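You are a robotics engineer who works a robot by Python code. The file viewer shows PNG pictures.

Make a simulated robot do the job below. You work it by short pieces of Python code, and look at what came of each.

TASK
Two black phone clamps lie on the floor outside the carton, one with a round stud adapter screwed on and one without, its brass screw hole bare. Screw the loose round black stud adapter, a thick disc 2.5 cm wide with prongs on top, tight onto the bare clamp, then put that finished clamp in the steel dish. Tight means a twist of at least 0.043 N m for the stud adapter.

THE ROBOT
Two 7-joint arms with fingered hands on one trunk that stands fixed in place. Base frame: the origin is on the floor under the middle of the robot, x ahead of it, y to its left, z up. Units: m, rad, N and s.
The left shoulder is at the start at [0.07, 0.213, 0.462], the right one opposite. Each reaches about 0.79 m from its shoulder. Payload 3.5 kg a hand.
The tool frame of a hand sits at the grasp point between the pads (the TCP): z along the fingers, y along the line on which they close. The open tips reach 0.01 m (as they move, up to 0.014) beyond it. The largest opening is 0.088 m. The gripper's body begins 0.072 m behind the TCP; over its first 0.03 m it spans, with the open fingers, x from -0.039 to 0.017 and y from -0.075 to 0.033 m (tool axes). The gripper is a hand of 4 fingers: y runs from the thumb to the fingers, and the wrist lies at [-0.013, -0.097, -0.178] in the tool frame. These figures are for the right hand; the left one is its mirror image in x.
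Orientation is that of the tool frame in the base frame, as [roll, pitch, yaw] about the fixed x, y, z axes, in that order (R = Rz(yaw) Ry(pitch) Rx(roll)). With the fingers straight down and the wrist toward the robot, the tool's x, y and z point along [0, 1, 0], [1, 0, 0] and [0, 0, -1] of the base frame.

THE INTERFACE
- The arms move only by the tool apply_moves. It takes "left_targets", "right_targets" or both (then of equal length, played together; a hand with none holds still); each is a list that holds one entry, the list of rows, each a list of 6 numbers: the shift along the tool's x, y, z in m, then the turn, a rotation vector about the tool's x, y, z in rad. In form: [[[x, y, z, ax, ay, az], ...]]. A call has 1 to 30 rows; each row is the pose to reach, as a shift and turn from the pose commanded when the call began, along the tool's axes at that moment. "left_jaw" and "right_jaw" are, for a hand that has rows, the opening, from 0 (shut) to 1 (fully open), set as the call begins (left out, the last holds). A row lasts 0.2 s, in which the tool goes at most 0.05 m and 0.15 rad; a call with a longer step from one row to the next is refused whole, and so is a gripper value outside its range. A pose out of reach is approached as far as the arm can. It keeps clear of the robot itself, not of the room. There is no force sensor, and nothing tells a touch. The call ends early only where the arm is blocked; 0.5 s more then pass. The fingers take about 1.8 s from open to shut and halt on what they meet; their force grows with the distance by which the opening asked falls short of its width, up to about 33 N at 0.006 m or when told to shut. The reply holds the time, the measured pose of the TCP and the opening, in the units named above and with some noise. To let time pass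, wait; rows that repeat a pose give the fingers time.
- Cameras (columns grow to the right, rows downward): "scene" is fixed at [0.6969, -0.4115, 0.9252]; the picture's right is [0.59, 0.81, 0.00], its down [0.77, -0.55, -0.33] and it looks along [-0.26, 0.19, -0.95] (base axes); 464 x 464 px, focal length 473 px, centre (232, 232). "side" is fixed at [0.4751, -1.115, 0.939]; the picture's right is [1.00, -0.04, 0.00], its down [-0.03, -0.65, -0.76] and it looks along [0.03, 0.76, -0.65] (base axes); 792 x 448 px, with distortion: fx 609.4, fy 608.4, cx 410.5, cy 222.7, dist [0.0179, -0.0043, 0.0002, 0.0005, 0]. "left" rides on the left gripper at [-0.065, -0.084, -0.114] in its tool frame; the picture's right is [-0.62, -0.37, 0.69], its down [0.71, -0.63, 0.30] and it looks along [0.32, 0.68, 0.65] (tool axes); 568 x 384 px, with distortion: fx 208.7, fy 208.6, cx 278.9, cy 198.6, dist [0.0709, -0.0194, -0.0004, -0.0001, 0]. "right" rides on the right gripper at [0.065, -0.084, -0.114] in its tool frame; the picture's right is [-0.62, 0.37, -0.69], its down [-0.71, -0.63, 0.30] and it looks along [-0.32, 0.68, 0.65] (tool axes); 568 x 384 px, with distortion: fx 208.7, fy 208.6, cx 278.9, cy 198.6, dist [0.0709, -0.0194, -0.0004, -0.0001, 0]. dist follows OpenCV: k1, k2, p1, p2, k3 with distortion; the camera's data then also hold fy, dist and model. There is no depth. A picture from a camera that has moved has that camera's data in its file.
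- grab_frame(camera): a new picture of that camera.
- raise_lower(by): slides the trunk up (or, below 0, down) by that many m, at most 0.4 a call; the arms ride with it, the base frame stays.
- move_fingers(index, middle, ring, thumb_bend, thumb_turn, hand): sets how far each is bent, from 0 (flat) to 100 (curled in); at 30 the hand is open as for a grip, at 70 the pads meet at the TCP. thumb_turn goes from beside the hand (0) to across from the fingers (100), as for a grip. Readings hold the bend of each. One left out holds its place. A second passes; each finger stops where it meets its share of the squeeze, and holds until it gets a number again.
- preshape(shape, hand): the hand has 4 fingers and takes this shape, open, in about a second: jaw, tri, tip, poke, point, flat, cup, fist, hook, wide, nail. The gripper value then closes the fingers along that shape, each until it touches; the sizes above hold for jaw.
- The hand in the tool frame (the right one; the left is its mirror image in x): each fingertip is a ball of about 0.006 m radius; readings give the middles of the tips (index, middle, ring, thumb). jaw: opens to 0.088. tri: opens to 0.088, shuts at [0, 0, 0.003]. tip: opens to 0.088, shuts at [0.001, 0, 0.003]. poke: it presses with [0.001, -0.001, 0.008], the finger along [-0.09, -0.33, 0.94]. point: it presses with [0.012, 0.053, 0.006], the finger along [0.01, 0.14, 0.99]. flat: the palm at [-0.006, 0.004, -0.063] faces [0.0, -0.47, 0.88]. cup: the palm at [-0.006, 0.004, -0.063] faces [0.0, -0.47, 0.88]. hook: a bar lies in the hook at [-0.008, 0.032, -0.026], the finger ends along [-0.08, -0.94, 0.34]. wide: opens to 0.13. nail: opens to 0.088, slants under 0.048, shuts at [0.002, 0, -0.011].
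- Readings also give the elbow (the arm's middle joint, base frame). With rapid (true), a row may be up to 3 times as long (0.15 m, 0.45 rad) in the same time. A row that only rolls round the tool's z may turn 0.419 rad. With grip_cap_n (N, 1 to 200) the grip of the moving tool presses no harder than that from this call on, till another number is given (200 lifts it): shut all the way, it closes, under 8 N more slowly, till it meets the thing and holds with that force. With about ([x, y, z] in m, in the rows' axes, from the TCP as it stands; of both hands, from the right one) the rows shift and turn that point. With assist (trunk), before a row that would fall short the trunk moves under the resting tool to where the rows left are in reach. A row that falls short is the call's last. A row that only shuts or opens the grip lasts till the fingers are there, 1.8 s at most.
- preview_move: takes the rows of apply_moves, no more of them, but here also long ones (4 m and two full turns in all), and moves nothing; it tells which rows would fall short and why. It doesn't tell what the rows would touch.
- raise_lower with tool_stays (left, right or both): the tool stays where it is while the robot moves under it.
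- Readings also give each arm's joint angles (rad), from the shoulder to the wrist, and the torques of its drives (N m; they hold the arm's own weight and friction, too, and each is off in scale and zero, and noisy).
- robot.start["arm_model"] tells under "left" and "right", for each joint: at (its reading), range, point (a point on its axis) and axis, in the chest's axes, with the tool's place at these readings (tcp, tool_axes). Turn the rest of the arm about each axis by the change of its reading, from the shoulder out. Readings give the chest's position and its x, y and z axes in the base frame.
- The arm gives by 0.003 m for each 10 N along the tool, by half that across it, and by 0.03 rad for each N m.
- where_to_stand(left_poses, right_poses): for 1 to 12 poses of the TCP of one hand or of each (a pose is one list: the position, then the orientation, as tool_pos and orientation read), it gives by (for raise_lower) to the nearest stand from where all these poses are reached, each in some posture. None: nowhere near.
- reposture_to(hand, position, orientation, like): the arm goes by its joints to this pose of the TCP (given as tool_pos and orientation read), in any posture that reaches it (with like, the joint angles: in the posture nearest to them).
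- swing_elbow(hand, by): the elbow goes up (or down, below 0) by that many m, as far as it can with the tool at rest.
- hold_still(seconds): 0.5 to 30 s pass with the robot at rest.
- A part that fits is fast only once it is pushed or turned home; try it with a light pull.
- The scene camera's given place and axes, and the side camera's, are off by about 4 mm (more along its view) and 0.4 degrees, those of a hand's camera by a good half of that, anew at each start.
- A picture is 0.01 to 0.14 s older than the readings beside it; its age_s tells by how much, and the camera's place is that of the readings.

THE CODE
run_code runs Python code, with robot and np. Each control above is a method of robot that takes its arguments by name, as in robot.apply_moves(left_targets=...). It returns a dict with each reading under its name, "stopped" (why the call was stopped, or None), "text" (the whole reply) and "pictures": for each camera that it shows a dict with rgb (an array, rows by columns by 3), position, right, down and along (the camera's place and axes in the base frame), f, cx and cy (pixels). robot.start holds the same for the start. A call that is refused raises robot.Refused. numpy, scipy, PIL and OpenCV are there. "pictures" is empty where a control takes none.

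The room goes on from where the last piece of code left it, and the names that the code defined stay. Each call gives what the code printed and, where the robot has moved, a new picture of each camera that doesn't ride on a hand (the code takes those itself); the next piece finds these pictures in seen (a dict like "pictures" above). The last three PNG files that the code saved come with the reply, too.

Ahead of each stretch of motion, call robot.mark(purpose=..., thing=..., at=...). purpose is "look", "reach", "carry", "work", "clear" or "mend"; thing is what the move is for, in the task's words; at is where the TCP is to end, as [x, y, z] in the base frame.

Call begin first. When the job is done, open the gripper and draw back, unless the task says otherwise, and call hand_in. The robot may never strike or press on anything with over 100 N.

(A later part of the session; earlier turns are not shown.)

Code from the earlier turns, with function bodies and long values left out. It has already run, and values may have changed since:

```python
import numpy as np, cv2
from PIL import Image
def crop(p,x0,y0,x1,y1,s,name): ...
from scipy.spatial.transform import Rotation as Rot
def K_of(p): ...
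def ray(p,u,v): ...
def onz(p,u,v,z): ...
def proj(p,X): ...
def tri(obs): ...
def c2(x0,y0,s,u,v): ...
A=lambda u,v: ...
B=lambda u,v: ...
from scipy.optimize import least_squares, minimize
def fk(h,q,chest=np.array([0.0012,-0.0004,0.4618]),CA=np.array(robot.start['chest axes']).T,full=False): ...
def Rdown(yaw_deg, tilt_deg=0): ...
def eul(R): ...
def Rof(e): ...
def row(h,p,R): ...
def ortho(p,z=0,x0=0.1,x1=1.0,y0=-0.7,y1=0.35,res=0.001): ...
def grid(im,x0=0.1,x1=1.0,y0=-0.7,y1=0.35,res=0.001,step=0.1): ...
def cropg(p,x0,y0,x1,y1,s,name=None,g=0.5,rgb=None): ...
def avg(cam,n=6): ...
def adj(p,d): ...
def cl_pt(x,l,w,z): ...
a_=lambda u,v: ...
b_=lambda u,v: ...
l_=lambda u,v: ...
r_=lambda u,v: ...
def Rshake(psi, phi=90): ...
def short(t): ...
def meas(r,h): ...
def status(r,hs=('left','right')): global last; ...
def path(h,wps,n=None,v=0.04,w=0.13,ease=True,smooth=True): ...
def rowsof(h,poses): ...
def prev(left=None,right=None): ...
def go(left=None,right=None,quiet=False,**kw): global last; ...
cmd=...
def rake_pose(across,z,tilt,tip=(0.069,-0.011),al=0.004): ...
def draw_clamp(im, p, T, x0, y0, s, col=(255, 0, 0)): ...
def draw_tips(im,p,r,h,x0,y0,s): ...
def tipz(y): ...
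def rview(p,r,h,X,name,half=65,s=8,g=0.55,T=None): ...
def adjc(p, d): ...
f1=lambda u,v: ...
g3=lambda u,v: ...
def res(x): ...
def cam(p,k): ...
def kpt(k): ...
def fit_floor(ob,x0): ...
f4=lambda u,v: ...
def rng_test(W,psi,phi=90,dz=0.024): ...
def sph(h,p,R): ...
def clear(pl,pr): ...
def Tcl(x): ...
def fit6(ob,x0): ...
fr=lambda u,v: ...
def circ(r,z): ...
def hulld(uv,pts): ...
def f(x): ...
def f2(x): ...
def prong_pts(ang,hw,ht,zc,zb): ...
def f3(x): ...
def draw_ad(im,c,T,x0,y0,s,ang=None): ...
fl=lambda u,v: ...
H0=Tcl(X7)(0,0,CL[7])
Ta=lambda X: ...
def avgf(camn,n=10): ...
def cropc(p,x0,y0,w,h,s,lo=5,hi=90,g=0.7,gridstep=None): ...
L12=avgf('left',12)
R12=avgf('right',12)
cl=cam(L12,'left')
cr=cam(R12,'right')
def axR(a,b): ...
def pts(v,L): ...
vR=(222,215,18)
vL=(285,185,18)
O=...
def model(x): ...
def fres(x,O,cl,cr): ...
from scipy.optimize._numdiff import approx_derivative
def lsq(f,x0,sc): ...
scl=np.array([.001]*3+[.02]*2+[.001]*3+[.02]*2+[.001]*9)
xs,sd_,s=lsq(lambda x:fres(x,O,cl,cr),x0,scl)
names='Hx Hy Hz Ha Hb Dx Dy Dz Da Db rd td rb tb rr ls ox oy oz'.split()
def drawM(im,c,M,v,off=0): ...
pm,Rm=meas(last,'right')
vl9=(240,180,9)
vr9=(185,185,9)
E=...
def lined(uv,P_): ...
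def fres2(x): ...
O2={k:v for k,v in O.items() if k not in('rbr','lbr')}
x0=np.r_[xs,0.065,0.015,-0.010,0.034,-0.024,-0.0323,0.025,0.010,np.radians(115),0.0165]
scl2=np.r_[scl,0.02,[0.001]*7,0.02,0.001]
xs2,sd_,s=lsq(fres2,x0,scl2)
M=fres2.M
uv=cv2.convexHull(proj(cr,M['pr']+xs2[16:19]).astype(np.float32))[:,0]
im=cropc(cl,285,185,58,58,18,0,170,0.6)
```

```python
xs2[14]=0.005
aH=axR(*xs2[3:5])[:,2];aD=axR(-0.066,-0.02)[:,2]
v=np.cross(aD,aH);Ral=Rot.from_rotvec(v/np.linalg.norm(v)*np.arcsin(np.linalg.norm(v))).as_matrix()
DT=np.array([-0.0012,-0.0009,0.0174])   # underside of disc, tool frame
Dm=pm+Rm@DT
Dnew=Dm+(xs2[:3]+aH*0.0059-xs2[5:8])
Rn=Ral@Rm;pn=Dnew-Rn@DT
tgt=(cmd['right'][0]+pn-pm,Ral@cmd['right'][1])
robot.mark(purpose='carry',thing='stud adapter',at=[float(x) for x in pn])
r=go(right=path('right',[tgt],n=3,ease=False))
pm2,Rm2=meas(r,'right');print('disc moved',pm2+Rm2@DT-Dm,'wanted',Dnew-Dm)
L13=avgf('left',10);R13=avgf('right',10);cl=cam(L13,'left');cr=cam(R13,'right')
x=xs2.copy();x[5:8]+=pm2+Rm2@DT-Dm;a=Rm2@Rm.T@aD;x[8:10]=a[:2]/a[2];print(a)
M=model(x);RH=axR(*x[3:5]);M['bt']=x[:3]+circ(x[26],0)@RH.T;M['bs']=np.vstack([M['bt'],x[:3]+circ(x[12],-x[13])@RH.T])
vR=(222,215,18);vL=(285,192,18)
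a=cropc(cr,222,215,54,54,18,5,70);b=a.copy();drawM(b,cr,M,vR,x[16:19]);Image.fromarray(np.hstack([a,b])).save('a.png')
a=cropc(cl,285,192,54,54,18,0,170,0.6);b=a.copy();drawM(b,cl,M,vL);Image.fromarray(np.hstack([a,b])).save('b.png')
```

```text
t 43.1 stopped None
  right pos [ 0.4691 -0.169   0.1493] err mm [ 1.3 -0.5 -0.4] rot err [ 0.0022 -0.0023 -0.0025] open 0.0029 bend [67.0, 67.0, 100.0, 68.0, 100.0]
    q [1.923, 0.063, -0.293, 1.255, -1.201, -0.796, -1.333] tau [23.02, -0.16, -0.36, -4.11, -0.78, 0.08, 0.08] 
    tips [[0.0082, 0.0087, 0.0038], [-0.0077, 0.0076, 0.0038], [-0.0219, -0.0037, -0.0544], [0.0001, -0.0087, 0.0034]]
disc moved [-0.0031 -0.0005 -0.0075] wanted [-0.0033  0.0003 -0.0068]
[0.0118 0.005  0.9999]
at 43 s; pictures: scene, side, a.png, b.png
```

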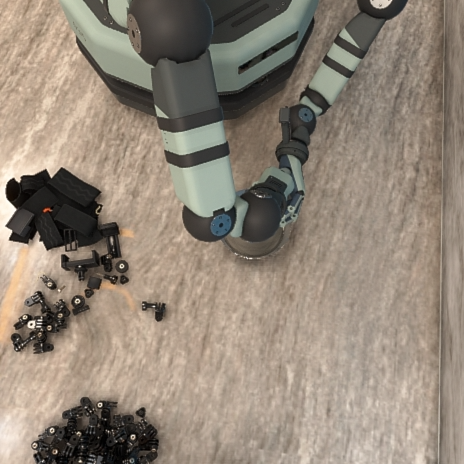

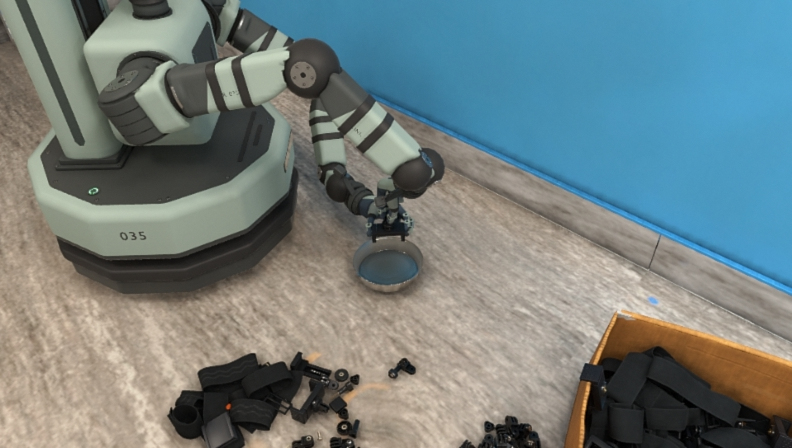

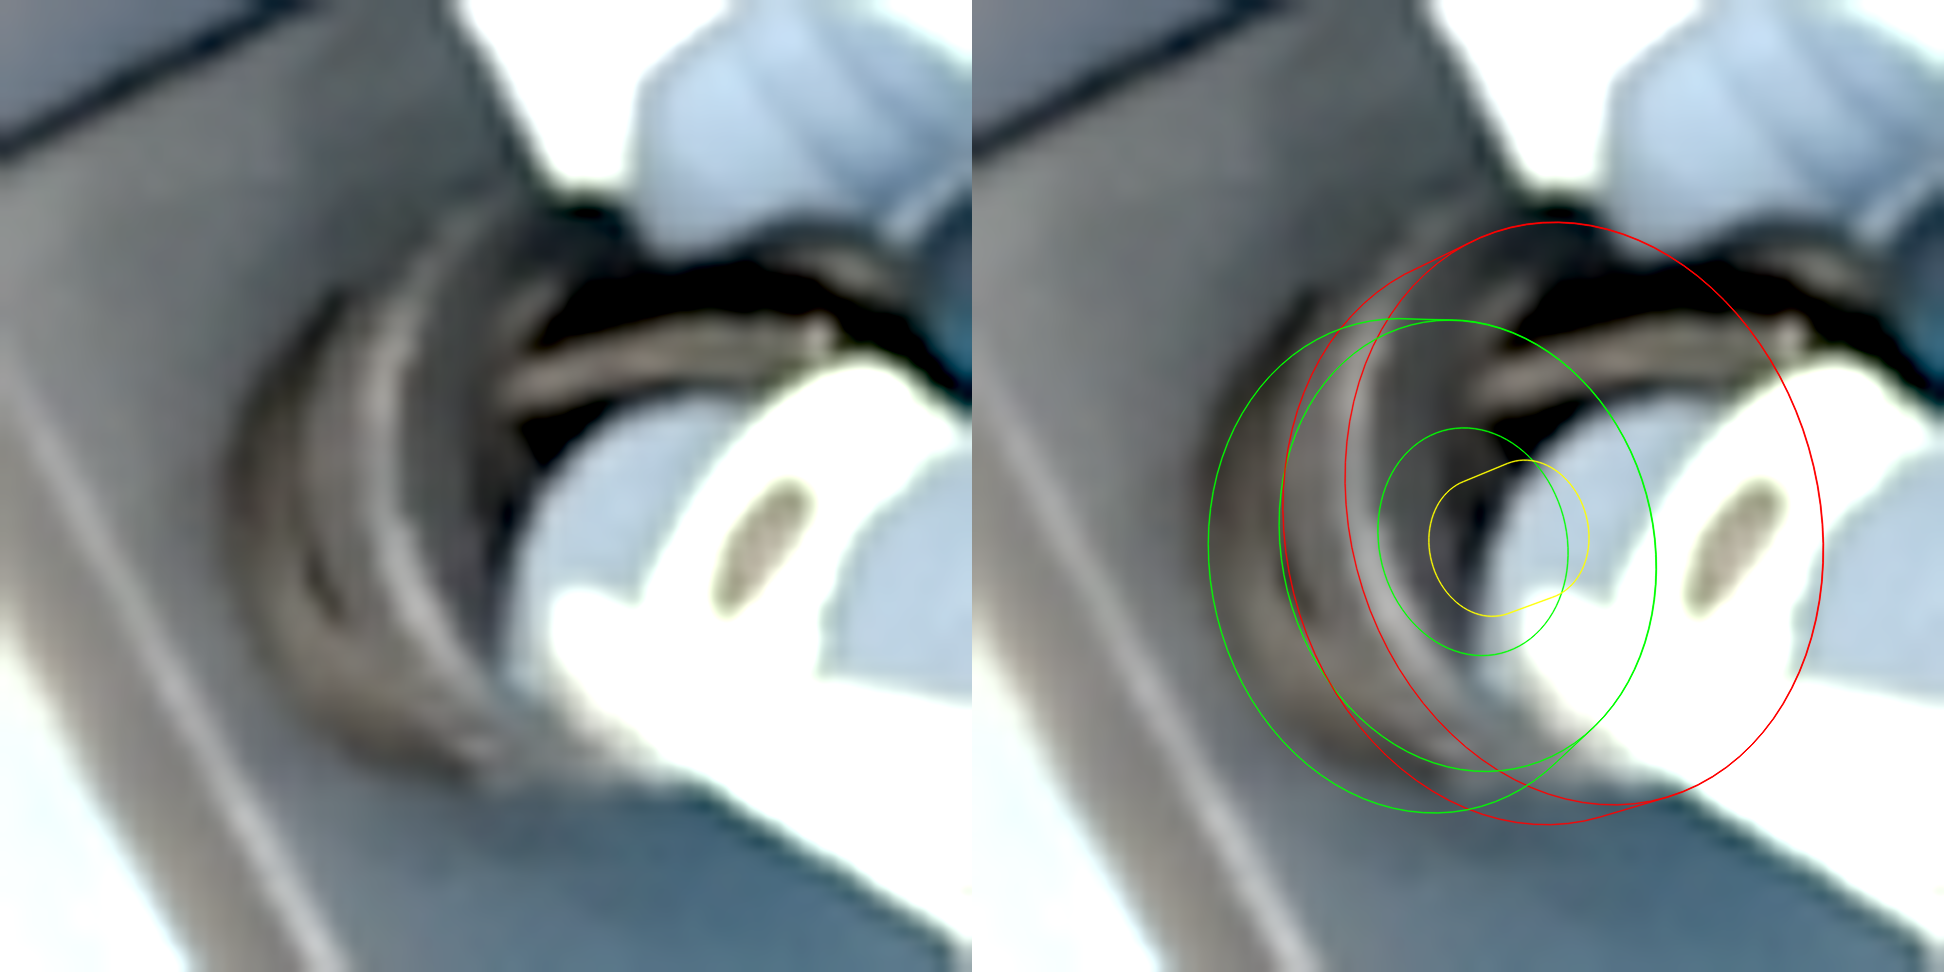

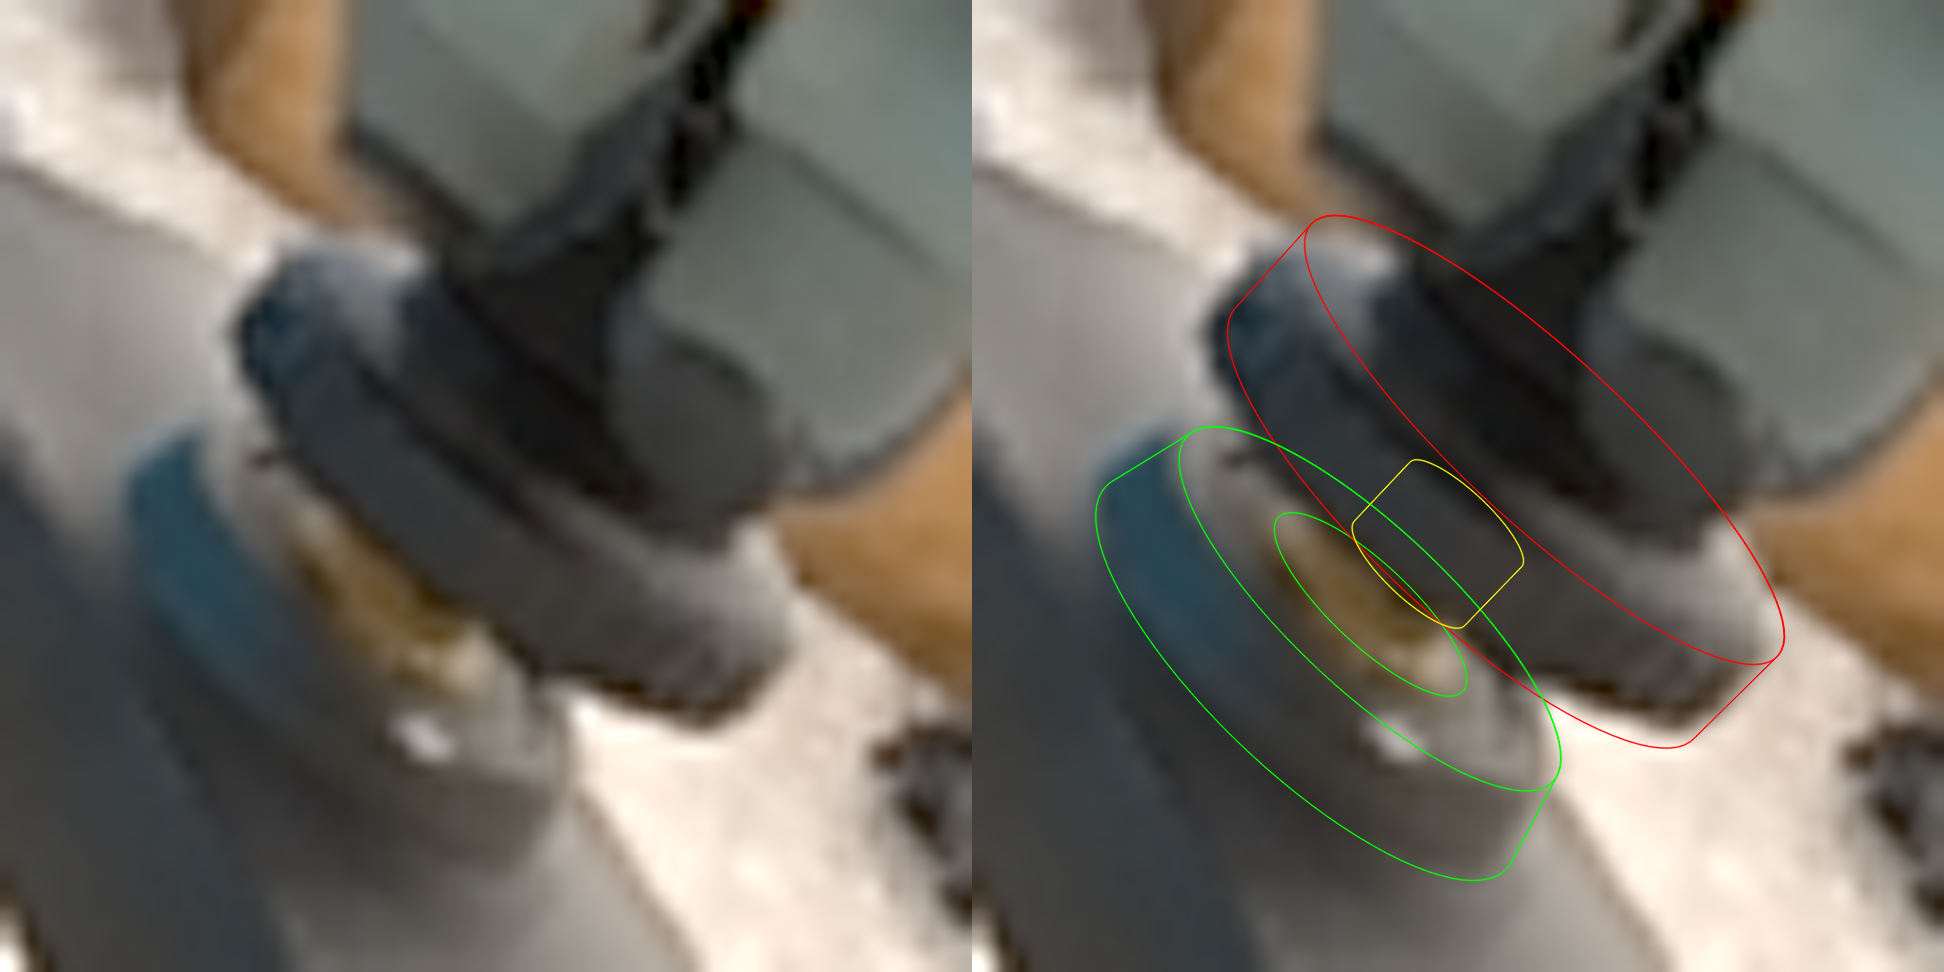

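```python
from scipy.ndimage import map_coordinates
def resample_hull(uv,step=1.0):
    h=cv2.convexHull(uv.astype(np.float32),returnPoints=False)[:,0];H=uv[h];H=np.vstack([H,H[:1]])
    s=np.r_[0,np.cumsum(np.linalg.norm(np.diff(H,axis=0),axis=1))];t=np.arange(0,s[-1],step)
    Q=np.stack([np.interp(t,s,H[:,k]) for k in (0,1)],1)
    e=np.roll(Q,-1,0)-np.roll(Q,1,0);n=np.stack([e[:,1],-e[:,0]],1);n/=np.linalg.norm(n,axis=1)[:,None]
    if ((Q-Q.mean(0))*n).sum(1).mean()<0:n=-n
    return Q,n
def edges(p,uv,rng=2.0,thr=12,pol=1,sel=None):
    G=p['rgb'].astype(float)@[0.4,0.4,0.2];Q,n=resample_hull(uv);t=np.arange(-rng,rng+1e-6,0.1);out=[]
    for q,m in zip(Q,n):
        if sel is not None and not sel(q,m): continue
        f=lambda tt:map_coordinates(G,[q[1]+tt*m[1],q[0]+tt*m[0]],order=1)
        g=(f(t+0.75)-f(t-0.75))*pol if pol else np.abs(f(t+0.75)-f(t-0.75))
        i=g.argmax()
        if g[i]<thr or i<3 or i>len(t)-4: continue
        w=np.clip(g-0.6*g[i],0,None);w[np.abs(t-t[i])>1.0]=0
        out.append(q+m*(w@t)/w.sum())
    return np.array(out)
def show_pts(p,v,w,P_,lo=0,hi=170,g=0.6):
    im=cropc(p,v[0],v[1],w,w,v[2],lo,hi,g)
    for q in P_:
        cv2.circle(im,tuple(np.round((q-v[:2]+.5)*v[2]-.5).astype(int)),3,(255,0,0),-1)
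    return im
cl12,cl13,cr12,cr13=cam(L12,'left'),cam(L13,'left'),cam(R12,'right'),cam(R13,'right')
e12=edges(cl12,proj(cl12,model(xs2)['ds']),thr=20)
e13=edges(cl13,proj(cl13,model(x)['ds'])+[-0.8,-0.3],thr=20)
Image.fromarray(np.hstack([show_pts(cl12,(290,185,18),54,e12),show_pts(cl13,(285,192,18),54,e13)])).save('a.png')
```

```text
at 43 s; pictures: a.png
```

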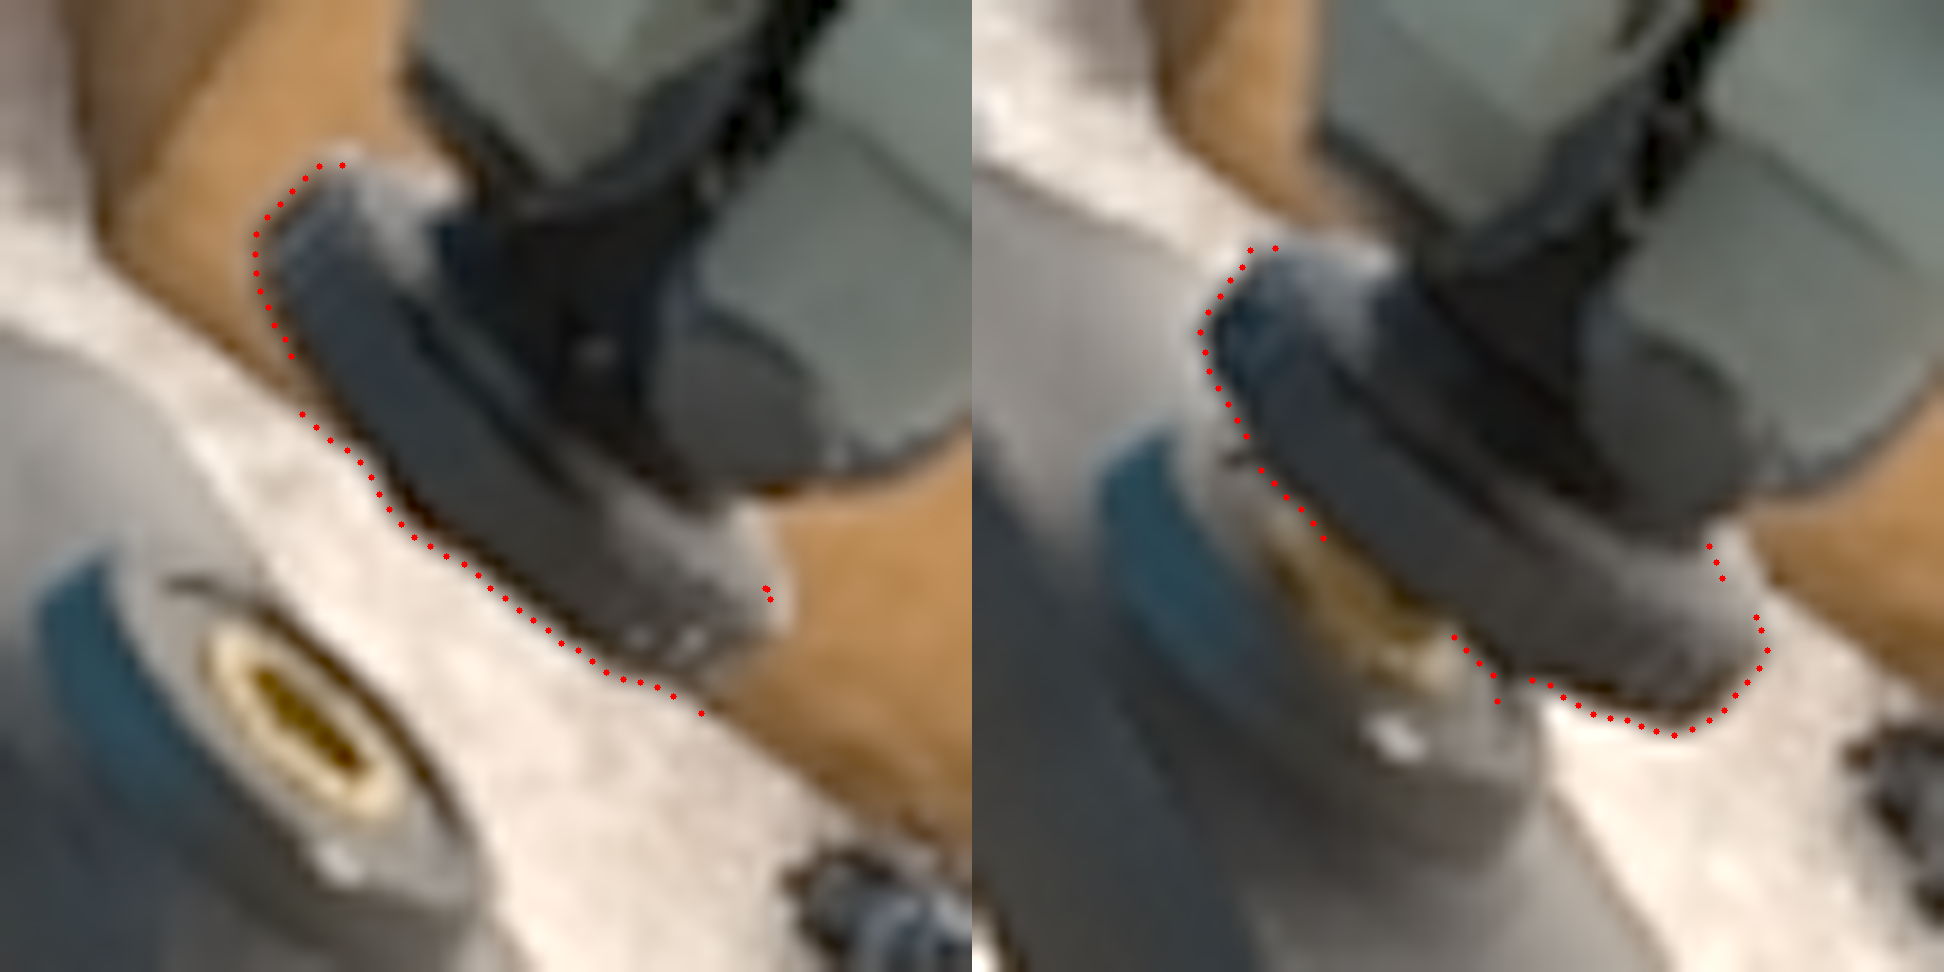

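```python
def tov(q,v): return (q-np.array(v[:2])+.5)*v[2]-.5
u=tov(e12,(290,185,18));k12=e12[~(((u[:,0]>295)&(u[:,0]<340))|((u[:,0]>365)&(u[:,0]<455))|(u[:,0]>665))]
k12=np.vstack([k12,pts((285,185,18),[(845,657),(882,610),(868,550),(500,158)])])
u=tov(e13,(285,192,18));k13=e13[~(((u[:,0]>510)&(u[:,0]<545))|((u[:,0]>720)&(u[:,1]<600)))]
k13=np.vstack([k13,pts((285,192,18),[(350,238),(400,250),(772,560)])])
def disc_pts(D,a,rd,td,ch=0.0006):
    RD=axR(*a);return D+np.vstack([circ(rd-ch,0),circ(rd,ch),circ(rd,td-ch),circ(rd-ch,td)])@RD.T
dR=Rm2@Rm.T
def f(y):
    a=dR@axR(*y[6:8])[:,2]
    return np.r_[hulld(proj(cl12,disc_pts(y[:3],y[6:8],y[8],y[9])),k12)/0.3,hulld(proj(cl13,disc_pts(y[3:6],a[:2]/a[2],y[8],y[9])),k13)/0.3,(y[:3]-xs2[5:8])/0.001,(y[3:6]-x[5:8])/0.001]
y,sd_,s=lsq(f,np.r_[xs2[5:8],x[5:8],-0.06,-0.02,0.0125,0.0047],np.array([.001]*6+[.02]*2+[.001]*2));print(y,sd_,np.sqrt(np.mean(s.fun**2)))
a13=dR@axR(*y[6:8])[:,2];print('axis now',a13,'hole axis',aH,'offset',y[3:6]-xs2[:3])
def f(z): return np.r_[hulld(proj(cl13,disc_pts(z[:3],z[3:5],y[8],y[9])),k13)/0.3,(z[:3]-x[5:8])/0.001]
z,sd_,s=lsq(f,np.r_[x[5:8],0,0],np.array([.001]*3+[.02]*2));print(z,sd_,np.sqrt(np.mean(s.fun**2)))
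def f(z): return np.r_[hulld(proj(cl12,disc_pts(z[:3],z[3:5],y[8],y[9])),k12)/0.3,(z[:3]-xs2[5:8])/0.001]
z,sd_,s=lsq(f,np.r_[xs2[5:8],0,0],np.array([.001]*3+[.02]*2));print(z,sd_,np.sqrt(np.mean(s.fun**2)),dR@axR(*z[3:5])[:,2])
```

```text
[ 0.4741 -0.1703  0.1372  0.4725 -0.1713  0.1289 -0.0584  0.0479  0.0128
  0.0037] [0.0005 0.0006 0.0003 0.0005 0.0006 0.0003 0.0104 0.0125 0.0001 0.0003] 0.9054082248800984
axis now [0.0193 0.0727 0.9972] hole axis [0.0178 0.0041 0.9998] offset [ 0.0012 -0.001   0.005 ]
[ 0.4722 -0.1712  0.1289  0.0447  0.0773] [0.0003 0.0004 0.0002 0.0076 0.0078] 0.6668255717839078
[ 0.4743 -0.1703  0.1372 -0.0825  0.0352] [0.0005 0.0005 0.0002 0.0084 0.0101] 0.6394264909538705 [-0.0047  0.0599  0.9982]
at 43 s; pictures: none, as the robot has not moved
```

```python
aD=axR(0.02,0.06)[:,2]
v=np.cross(aD,aH);Ral=Rot.from_rotvec(v/np.linalg.norm(v)*np.arcsin(np.linalg.norm(v))).as_matrix()
AT=Rm2.T@aD;print('axis in tool',AT)
DT=np.array([-0.0008,-0.0012,0.0174])
Dm=pm2+Rm2@DT
off=np.array([0.0004,0.0001,0.0050])      # disc minus hole now
HOLE=Dm-off                               # hole in the right arm's measured frame
print('HOLE',HOLE)
eb=np.array([0.0012,-0.0001,-0.0002])     # measured minus commanded, expected
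Rc=Ral@cmd['right'][1];Rn=Ral@Rm2
t1=(HOLE+aH*0.0045-Rn@DT-eb,Rc);t2=(HOLE+aH*0.003-Rn@DT-eb,Rc);t3=(HOLE+aH*0.0016-Rn@DT-eb,Rc)
robot.mark(purpose='work',thing='stud adapter',at=[float(x) for x in t3[0]])
r=go(right=[t1,t1,t2,t3]);status(r,['left'])
pm3,Rm3=meas(r,'right');print('disc-hole mm',(pm3+Rm3@DT-HOLE)*1000)
def look(tag=None,n=8):
    global cl,cr
    Lx=avgf('left',n);Rx=avgf('right',n);cl=cam(Lx,'left');cr=cam(Rx,'right')
    a=cropc(cl,280,190,62,62,15,0,170,0.6);b=cropc(cr,218,208,62,62,15,5,100)
    Image.fromarray(np.hstack([a,b])).save('a.png')
    if tag: SH[tag]=(cl,cr,last)
SH={}
look('in')
```

```text
axis in tool [ 0.0396  0.0605 -0.9974]
HOLE [ 0.4685 -0.1702  0.1269]
t 44.4 stopped None
  right pos [ 0.4674 -0.1704  0.1463] err mm [-0.1 -0.4  0.2] rot err [-0.002  -0.0046  0.0002] open 0.0033 bend [67.0, 67.0, 100.0, 68.0, 100.0]
    q [1.901, 0.105, -0.278, 1.239, -1.225, -0.796, -1.353] tau [21.96, -0.23, -0.67, -3.93, -0.43, 0.1, 0.01] 
    tips [[0.0082, 0.0087, 0.0038], [-0.0077, 0.0076, 0.0038], [-0.0219, -0.0037, -0.0544], [0.0001, -0.0087, 0.0034]]
t 44.4 stopped None
  left pos [ 0.4723 -0.1656  0.108 ] err mm [1.3 0.3 0. ] rot err [ 0.0057 -0.0008 -0.003 ] open 0.0646 bend [44.0, 45.0, 100.0, 37.0, 99.0]
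    q [1.023, 0.058, 0.803, 1.211, -1.016, 0.375, -0.298] tau [12.93, -1.99, 4.94, 0.67, -2.0, -0.29, 0.04] 
    tips [[-0.0074, 0.0342, 0.0034], [0.0075, 0.0342, 0.0035], [0.0209, -0.004, -0.0549], [0.0003, -0.0409, 0.0037]]
disc-hole mm [-1.2194 -0.3989  1.9642]
at 44 s; pictures: scene, side, a.png
```

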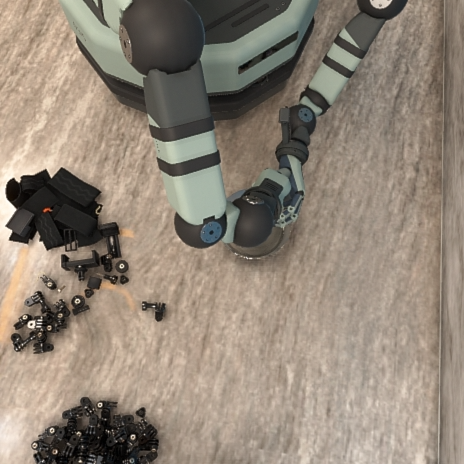

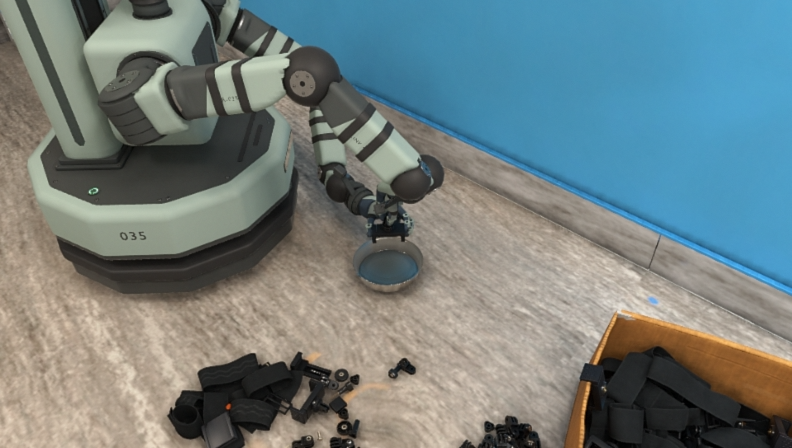

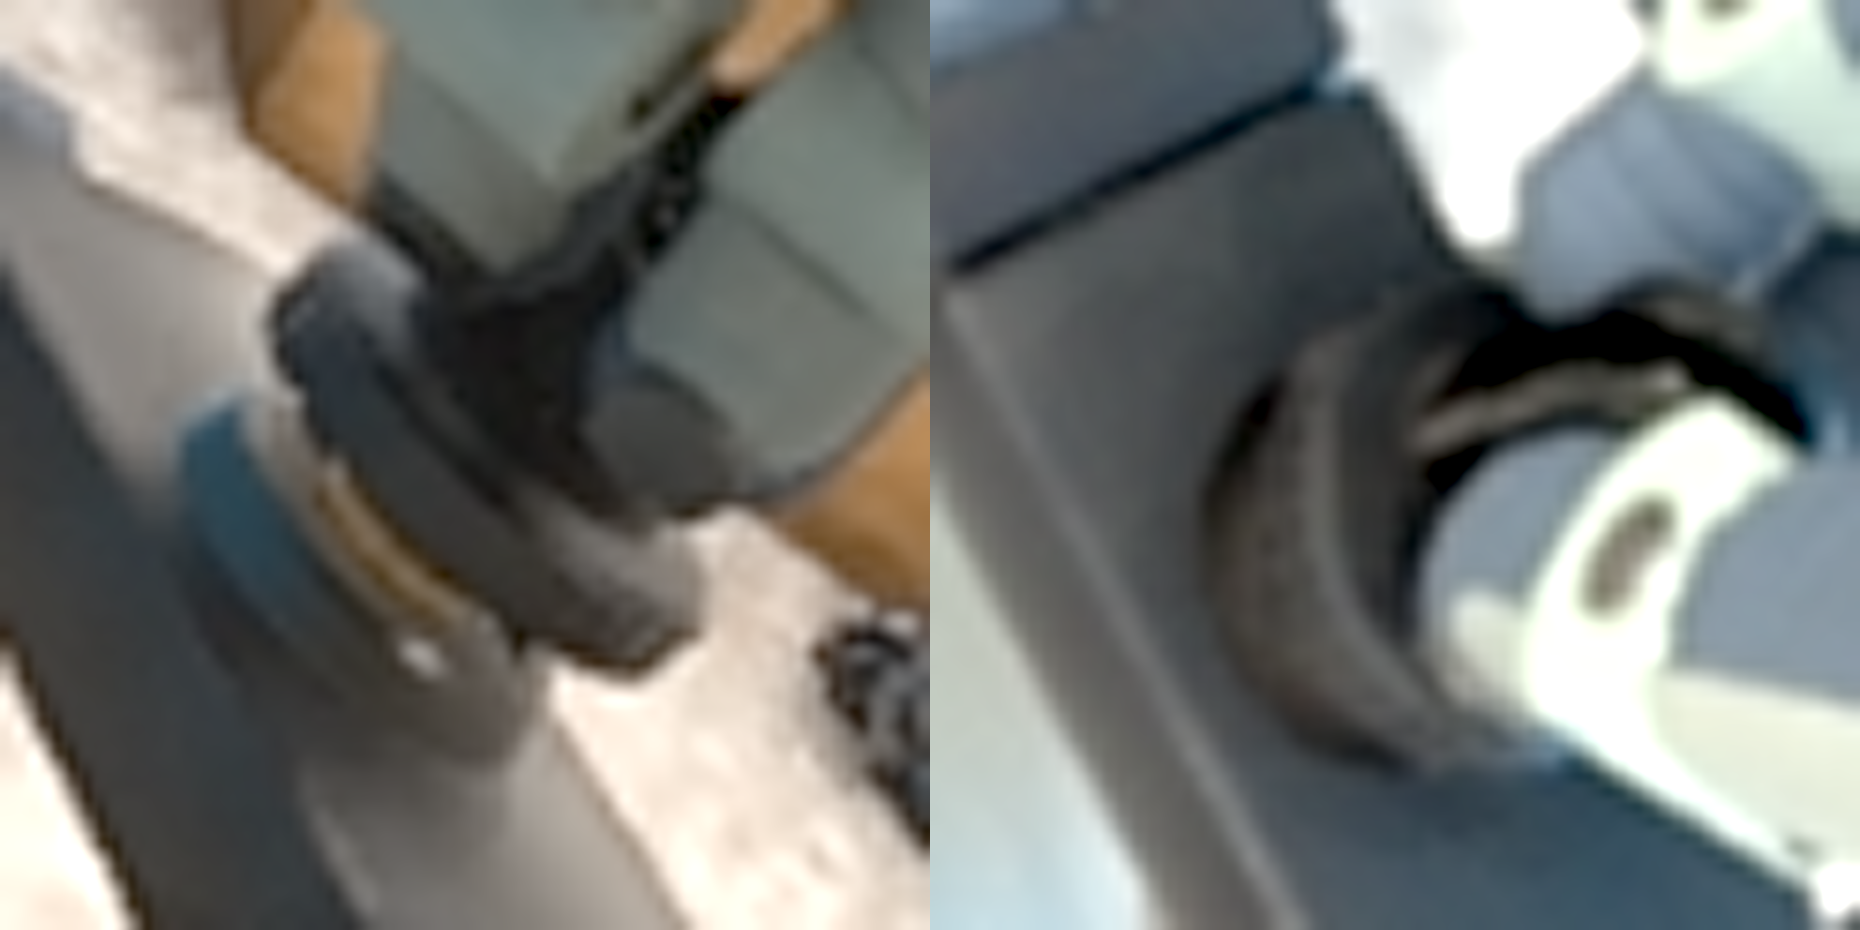

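```python
def track(pa,pb,box,mask=None,rng=6):
    # subpixel shift of a patch of pa in pb (gradient images)
    def gr(p):
        G=np.sqrt(p['rgb'].astype(np.float32).mean(2)+4);G=cv2.GaussianBlur(G,(0,0),0.7)
        return G-cv2.GaussianBlur(G,(0,0),2.5)
    A,B=gr(pa),gr(pb);x0,y0,x1,y1=box;Y,X=np.mgrid[y0:y1,x0:x1];a=A[y0:y1,x0:x1]
    def c(d):
        b=map_coordinates(B,[Y+d[1],X+d[0]],order=1);return -np.corrcoef(a.ravel(),b.ravel())[0,1]
    d0=min(((i,j) for i in range(-rng,rng+1) for j in range(-rng,rng+1)),key=c)
    s=minimize(c,np.array(d0,float)+0.01,method='Nelder-Mead',options=dict(initial_simplex=np.array(d0)+np.array([[0.1,0.1],[0.6,0.1],[0.1,0.6]]),xatol=0.01));return s.x,-s.fun
BOX={'jaw+':(252,208,272,230),'gap':(294,246,316,266),'corner-':(322,254,342,276),'boss':(288,216,297,232)}
def clamp_shift(p):
    return {k:track(cl12,p,b)[0].round(2) for k,b in BOX.items()}
print(clamp_shift(cl13));print(clamp_shift(cl))
def disc_fit(c,D0,a0,thr=20,show=None):
    c=dict(c,**{k:cl12[k] for k in ['position','right','down','along']})   # left-camera frame of picture 12
    D,a=np.array(D0),np.array(a0)
    for it in range(3):
        uv=proj(c,disc_pts(D,a,0.0128,0.0037));ctr=uv.mean(0)
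        def sel(q,m):
            al=(q-ctr)@[0.72,0.69];up=(q-ctr)@[0.69,-0.72]
            return abs(al)>11 and up<5
        e=edges(c,uv,rng=2.5 if it==0 else 1.5,thr=thr,sel=sel)
        f=lambda z:np.r_[np.arcsinh(hulld(proj(c,disc_pts(z[:3],z[3:5],0.0128,0.0037)),e)/0.3),(z[:3]-D0)@[-0.64,0.766,0]/0.0003,(z[3:5]-a0)/0.03]
        z,sd_,s=lsq(f,np.r_[D,a],np.array([.001]*3+[.02]*2));D,a=z[:3],z[3:5]
    if show:
        im=show_pts(c,(280,190,15),62,e);uv=cv2.convexHull(proj(c,disc_pts(D,a,0.0128,0.0037)).astype(np.float32))[:,0]
        cv2.polylines(im,[np.round((uv-[280,190]+.5)*15).astype(np.int32)],True,(0,255,0));Image.fromarray(im).save(show)
    return D,a
U=np.array([0.766,0.643,0]);V=np.array([-0.643,0.766,0])
def report(c,h0=0.004,show='b.png'):
    sh=clamp_shift(c);m=np.mean([sh['jaw+'],sh['gap'],sh['corner-']],0)
    uv=proj(cl12,xs2[:3])[0]+m;o,rr=ray(cl12,*uv);Hn=o+rr*((xs2[:3]-o)@V)/(rr@V)
    D,a=disc_fit(c,Hn+aH*h0,xs2[3:5],show=show)
    print('clamp shift px',m.round(2),'| hole moved mm lat %.2f up %.2f'%((Hn-xs2[:3])@U*1e3,(Hn-xs2[:3])[2]*1e3),'| disc-hole lat %.2f up %.2f'%((D-Hn-aH*(D-Hn)[2])@U*1e3,(D-Hn)[2]*1e3),'| tilt lat %.3f toward %.3f'%((a-xs2[3:5])@U[:2],(a-xs2[3:5])@V[:2]))
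    return D-Hn
report(cl13,0.005);report(cl,0.0035)
RB={'gapL':(212,218,232,232),'far':(238,208,252,222),'side':(205,235,225,262)}
for k,b in RB.items(): print(k,track(cr13,cr,b,rng=8))
print('prong',track(cr13,cr,(249,227,272,238)))
print('disc',track(cr13,cr,(240,232,248,252)))
```

```text
{'jaw+': array([-0.04,  0.01]), 'gap': array([-0.23,  0.05]), 'corner-': array([-0.19,  0.01]), 'boss': array([-0.2 ,  0.08])}
{'jaw+': array([-0.51,  0.09]), 'gap': array([-0.55,  0.63]), 'corner-': array([-1.4 ,  1.23]), 'boss': array([-0.19,  0.92])}
clamp shift px [-0.15  0.02] | hole moved mm lat 0.06 up -0.08 | disc-hole lat -0.35 up 4.99 | tilt lat 0.071 toward -0.036
clamp shift px [-0.82  0.65] | hole moved mm lat 0.08 up -0.79 | disc-hole lat -0.56 up 4.44 | tilt lat -0.026 toward -0.005
gapL (array([1.6543, 0.4564]), np.float64(0.9233845256426714))
far (array([1.1908, 0.6363]), np.float64(0.9632924303920781))
side (array([1.0399, 0.3178]), np.float64(0.9800796065219161))
prong (array([ 0.2655, -0.2565]), np.float64(0.9623467398280994))
disc (array([0.62  , 1.0727]), np.float64(0.8698970008023453))
at 44 s; pictures: b.png
```

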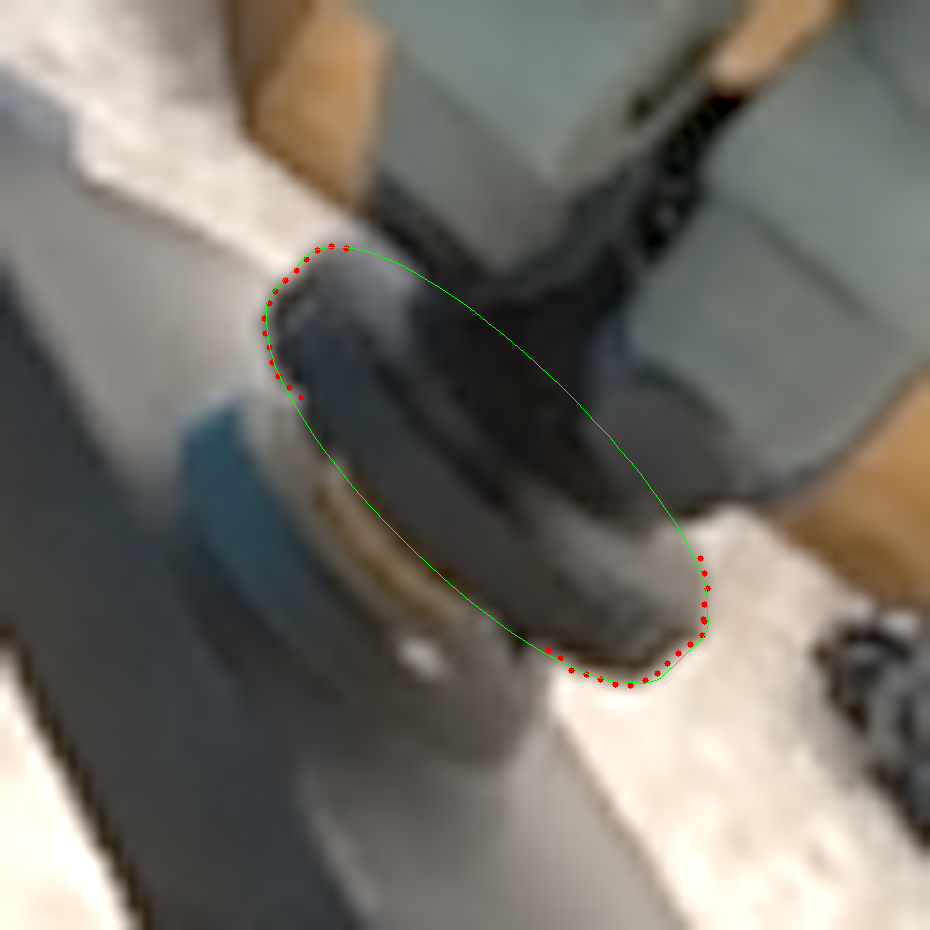

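```python
GT=np.array([-0.0002,-0.0005,0.003])
def turn_rows(ang,n,pitch=0.00127,axis=None,shift=np.zeros(3),G=None):
    axis=aH if axis is None else axis;G=GT if G is None else G
    p0,R0_=cmd['right'];c=p0+R0_@G;out=[]
    for i in range(1,n+1):
        t=i/n;R=Rot.from_rotvec(axis*np.radians(ang)*t).as_matrix()@R0_
        out.append((c+axis*pitch*ang/360*t+shift*t-R@G,R))
    return out
pr=turn_rows(-90,12)
print(short(prev(right=pr)))
robot.mark(purpose='work',thing='stud adapter',at=[float(x) for x in pr[-1][0]])
r=go(right=pr);status(r,['left'])
look('t90');report(cl,0.004)
```

```text
every row is in reach
t 47.2 stopped None
  right pos [ 0.4673 -0.1699  0.1462] err mm [-0.6  0.1  0.4] rot err [ 0.0011  0.0016 -0.0004] open 0.0032 bend [68.0, 68.0, 100.0, 69.0, 100.0]
    q [2.243, -0.026, -0.234, 2.128, -0.607, 0.438, -0.588] tau [17.59, -0.51, -0.5, -1.66, -0.45, 0.2, 0.04] 
    tips [[0.0075, 0.0079, 0.0031], [-0.0073, 0.0083, 0.0031], [-0.0219, -0.0037, -0.0544], [0.0001, -0.0087, 0.0034]]
t 47.2 stopped None
  left pos [ 0.4724 -0.1653  0.1084] err mm [1.4 0.6 0.4] rot err [ 0.0039 -0.0027 -0.002 ] open 0.0652 bend [44.0, 45.0, 100.0, 37.0, 100.0]
    q [1.023, 0.058, 0.803, 1.21, -1.018, 0.374, -0.298] tau [12.79, -1.56, 5.0, 0.71, -1.81, -0.04, 0.04] 
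    tips [[-0.0063, 0.034, 0.0033], [0.0066, 0.0343, 0.0044], [0.0209, -0.004, -0.0549], [0.0003, -0.0409, 0.0037]]
clamp shift px [-0.76  1.21] | hole moved mm lat -0.23 up -1.07 | disc-hole lat -0.74 up 4.27 | tilt lat -0.046 toward 0.015
at 47 s; pictures: scene, side, a.png, b.png
```

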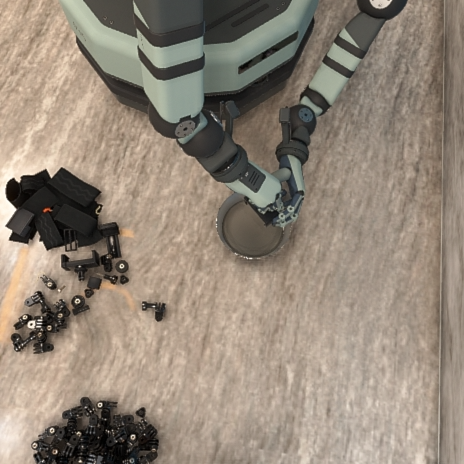

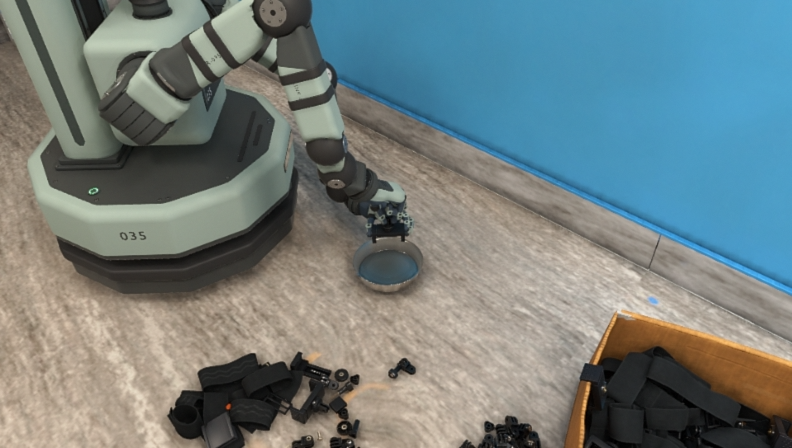

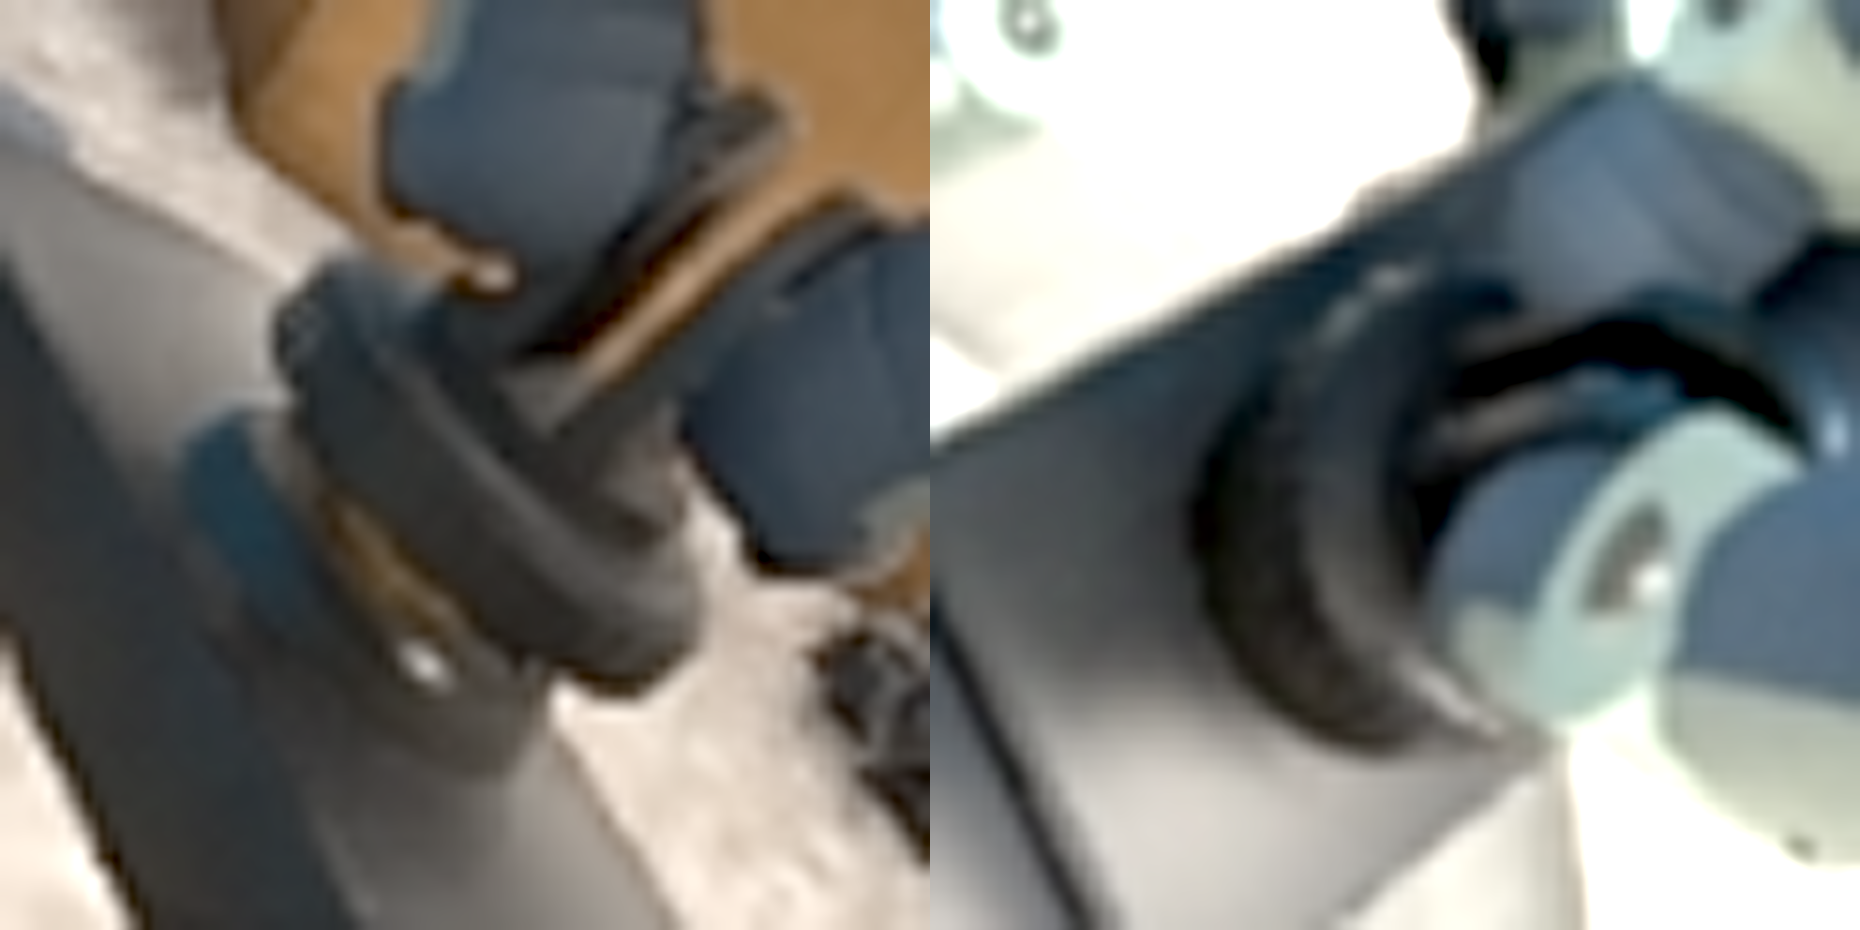

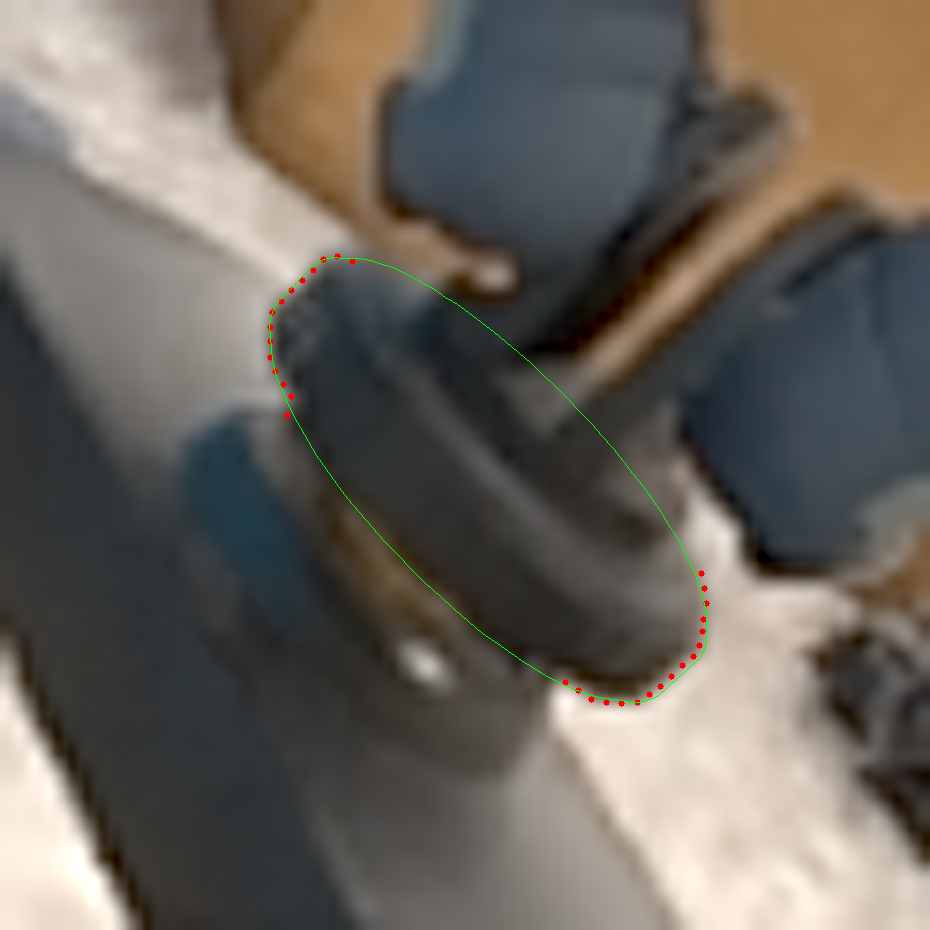

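```python
a=cropc(cr,222,212,56,56,18,3,75,0.7);Image.fromarray(a).save('a.png')
b=cropc(cr,185,185,115,115,9,5,150,0.7);Image.fromarray(b).save('b.png')
```

```text
at 47 s; pictures: a.png, b.png
```

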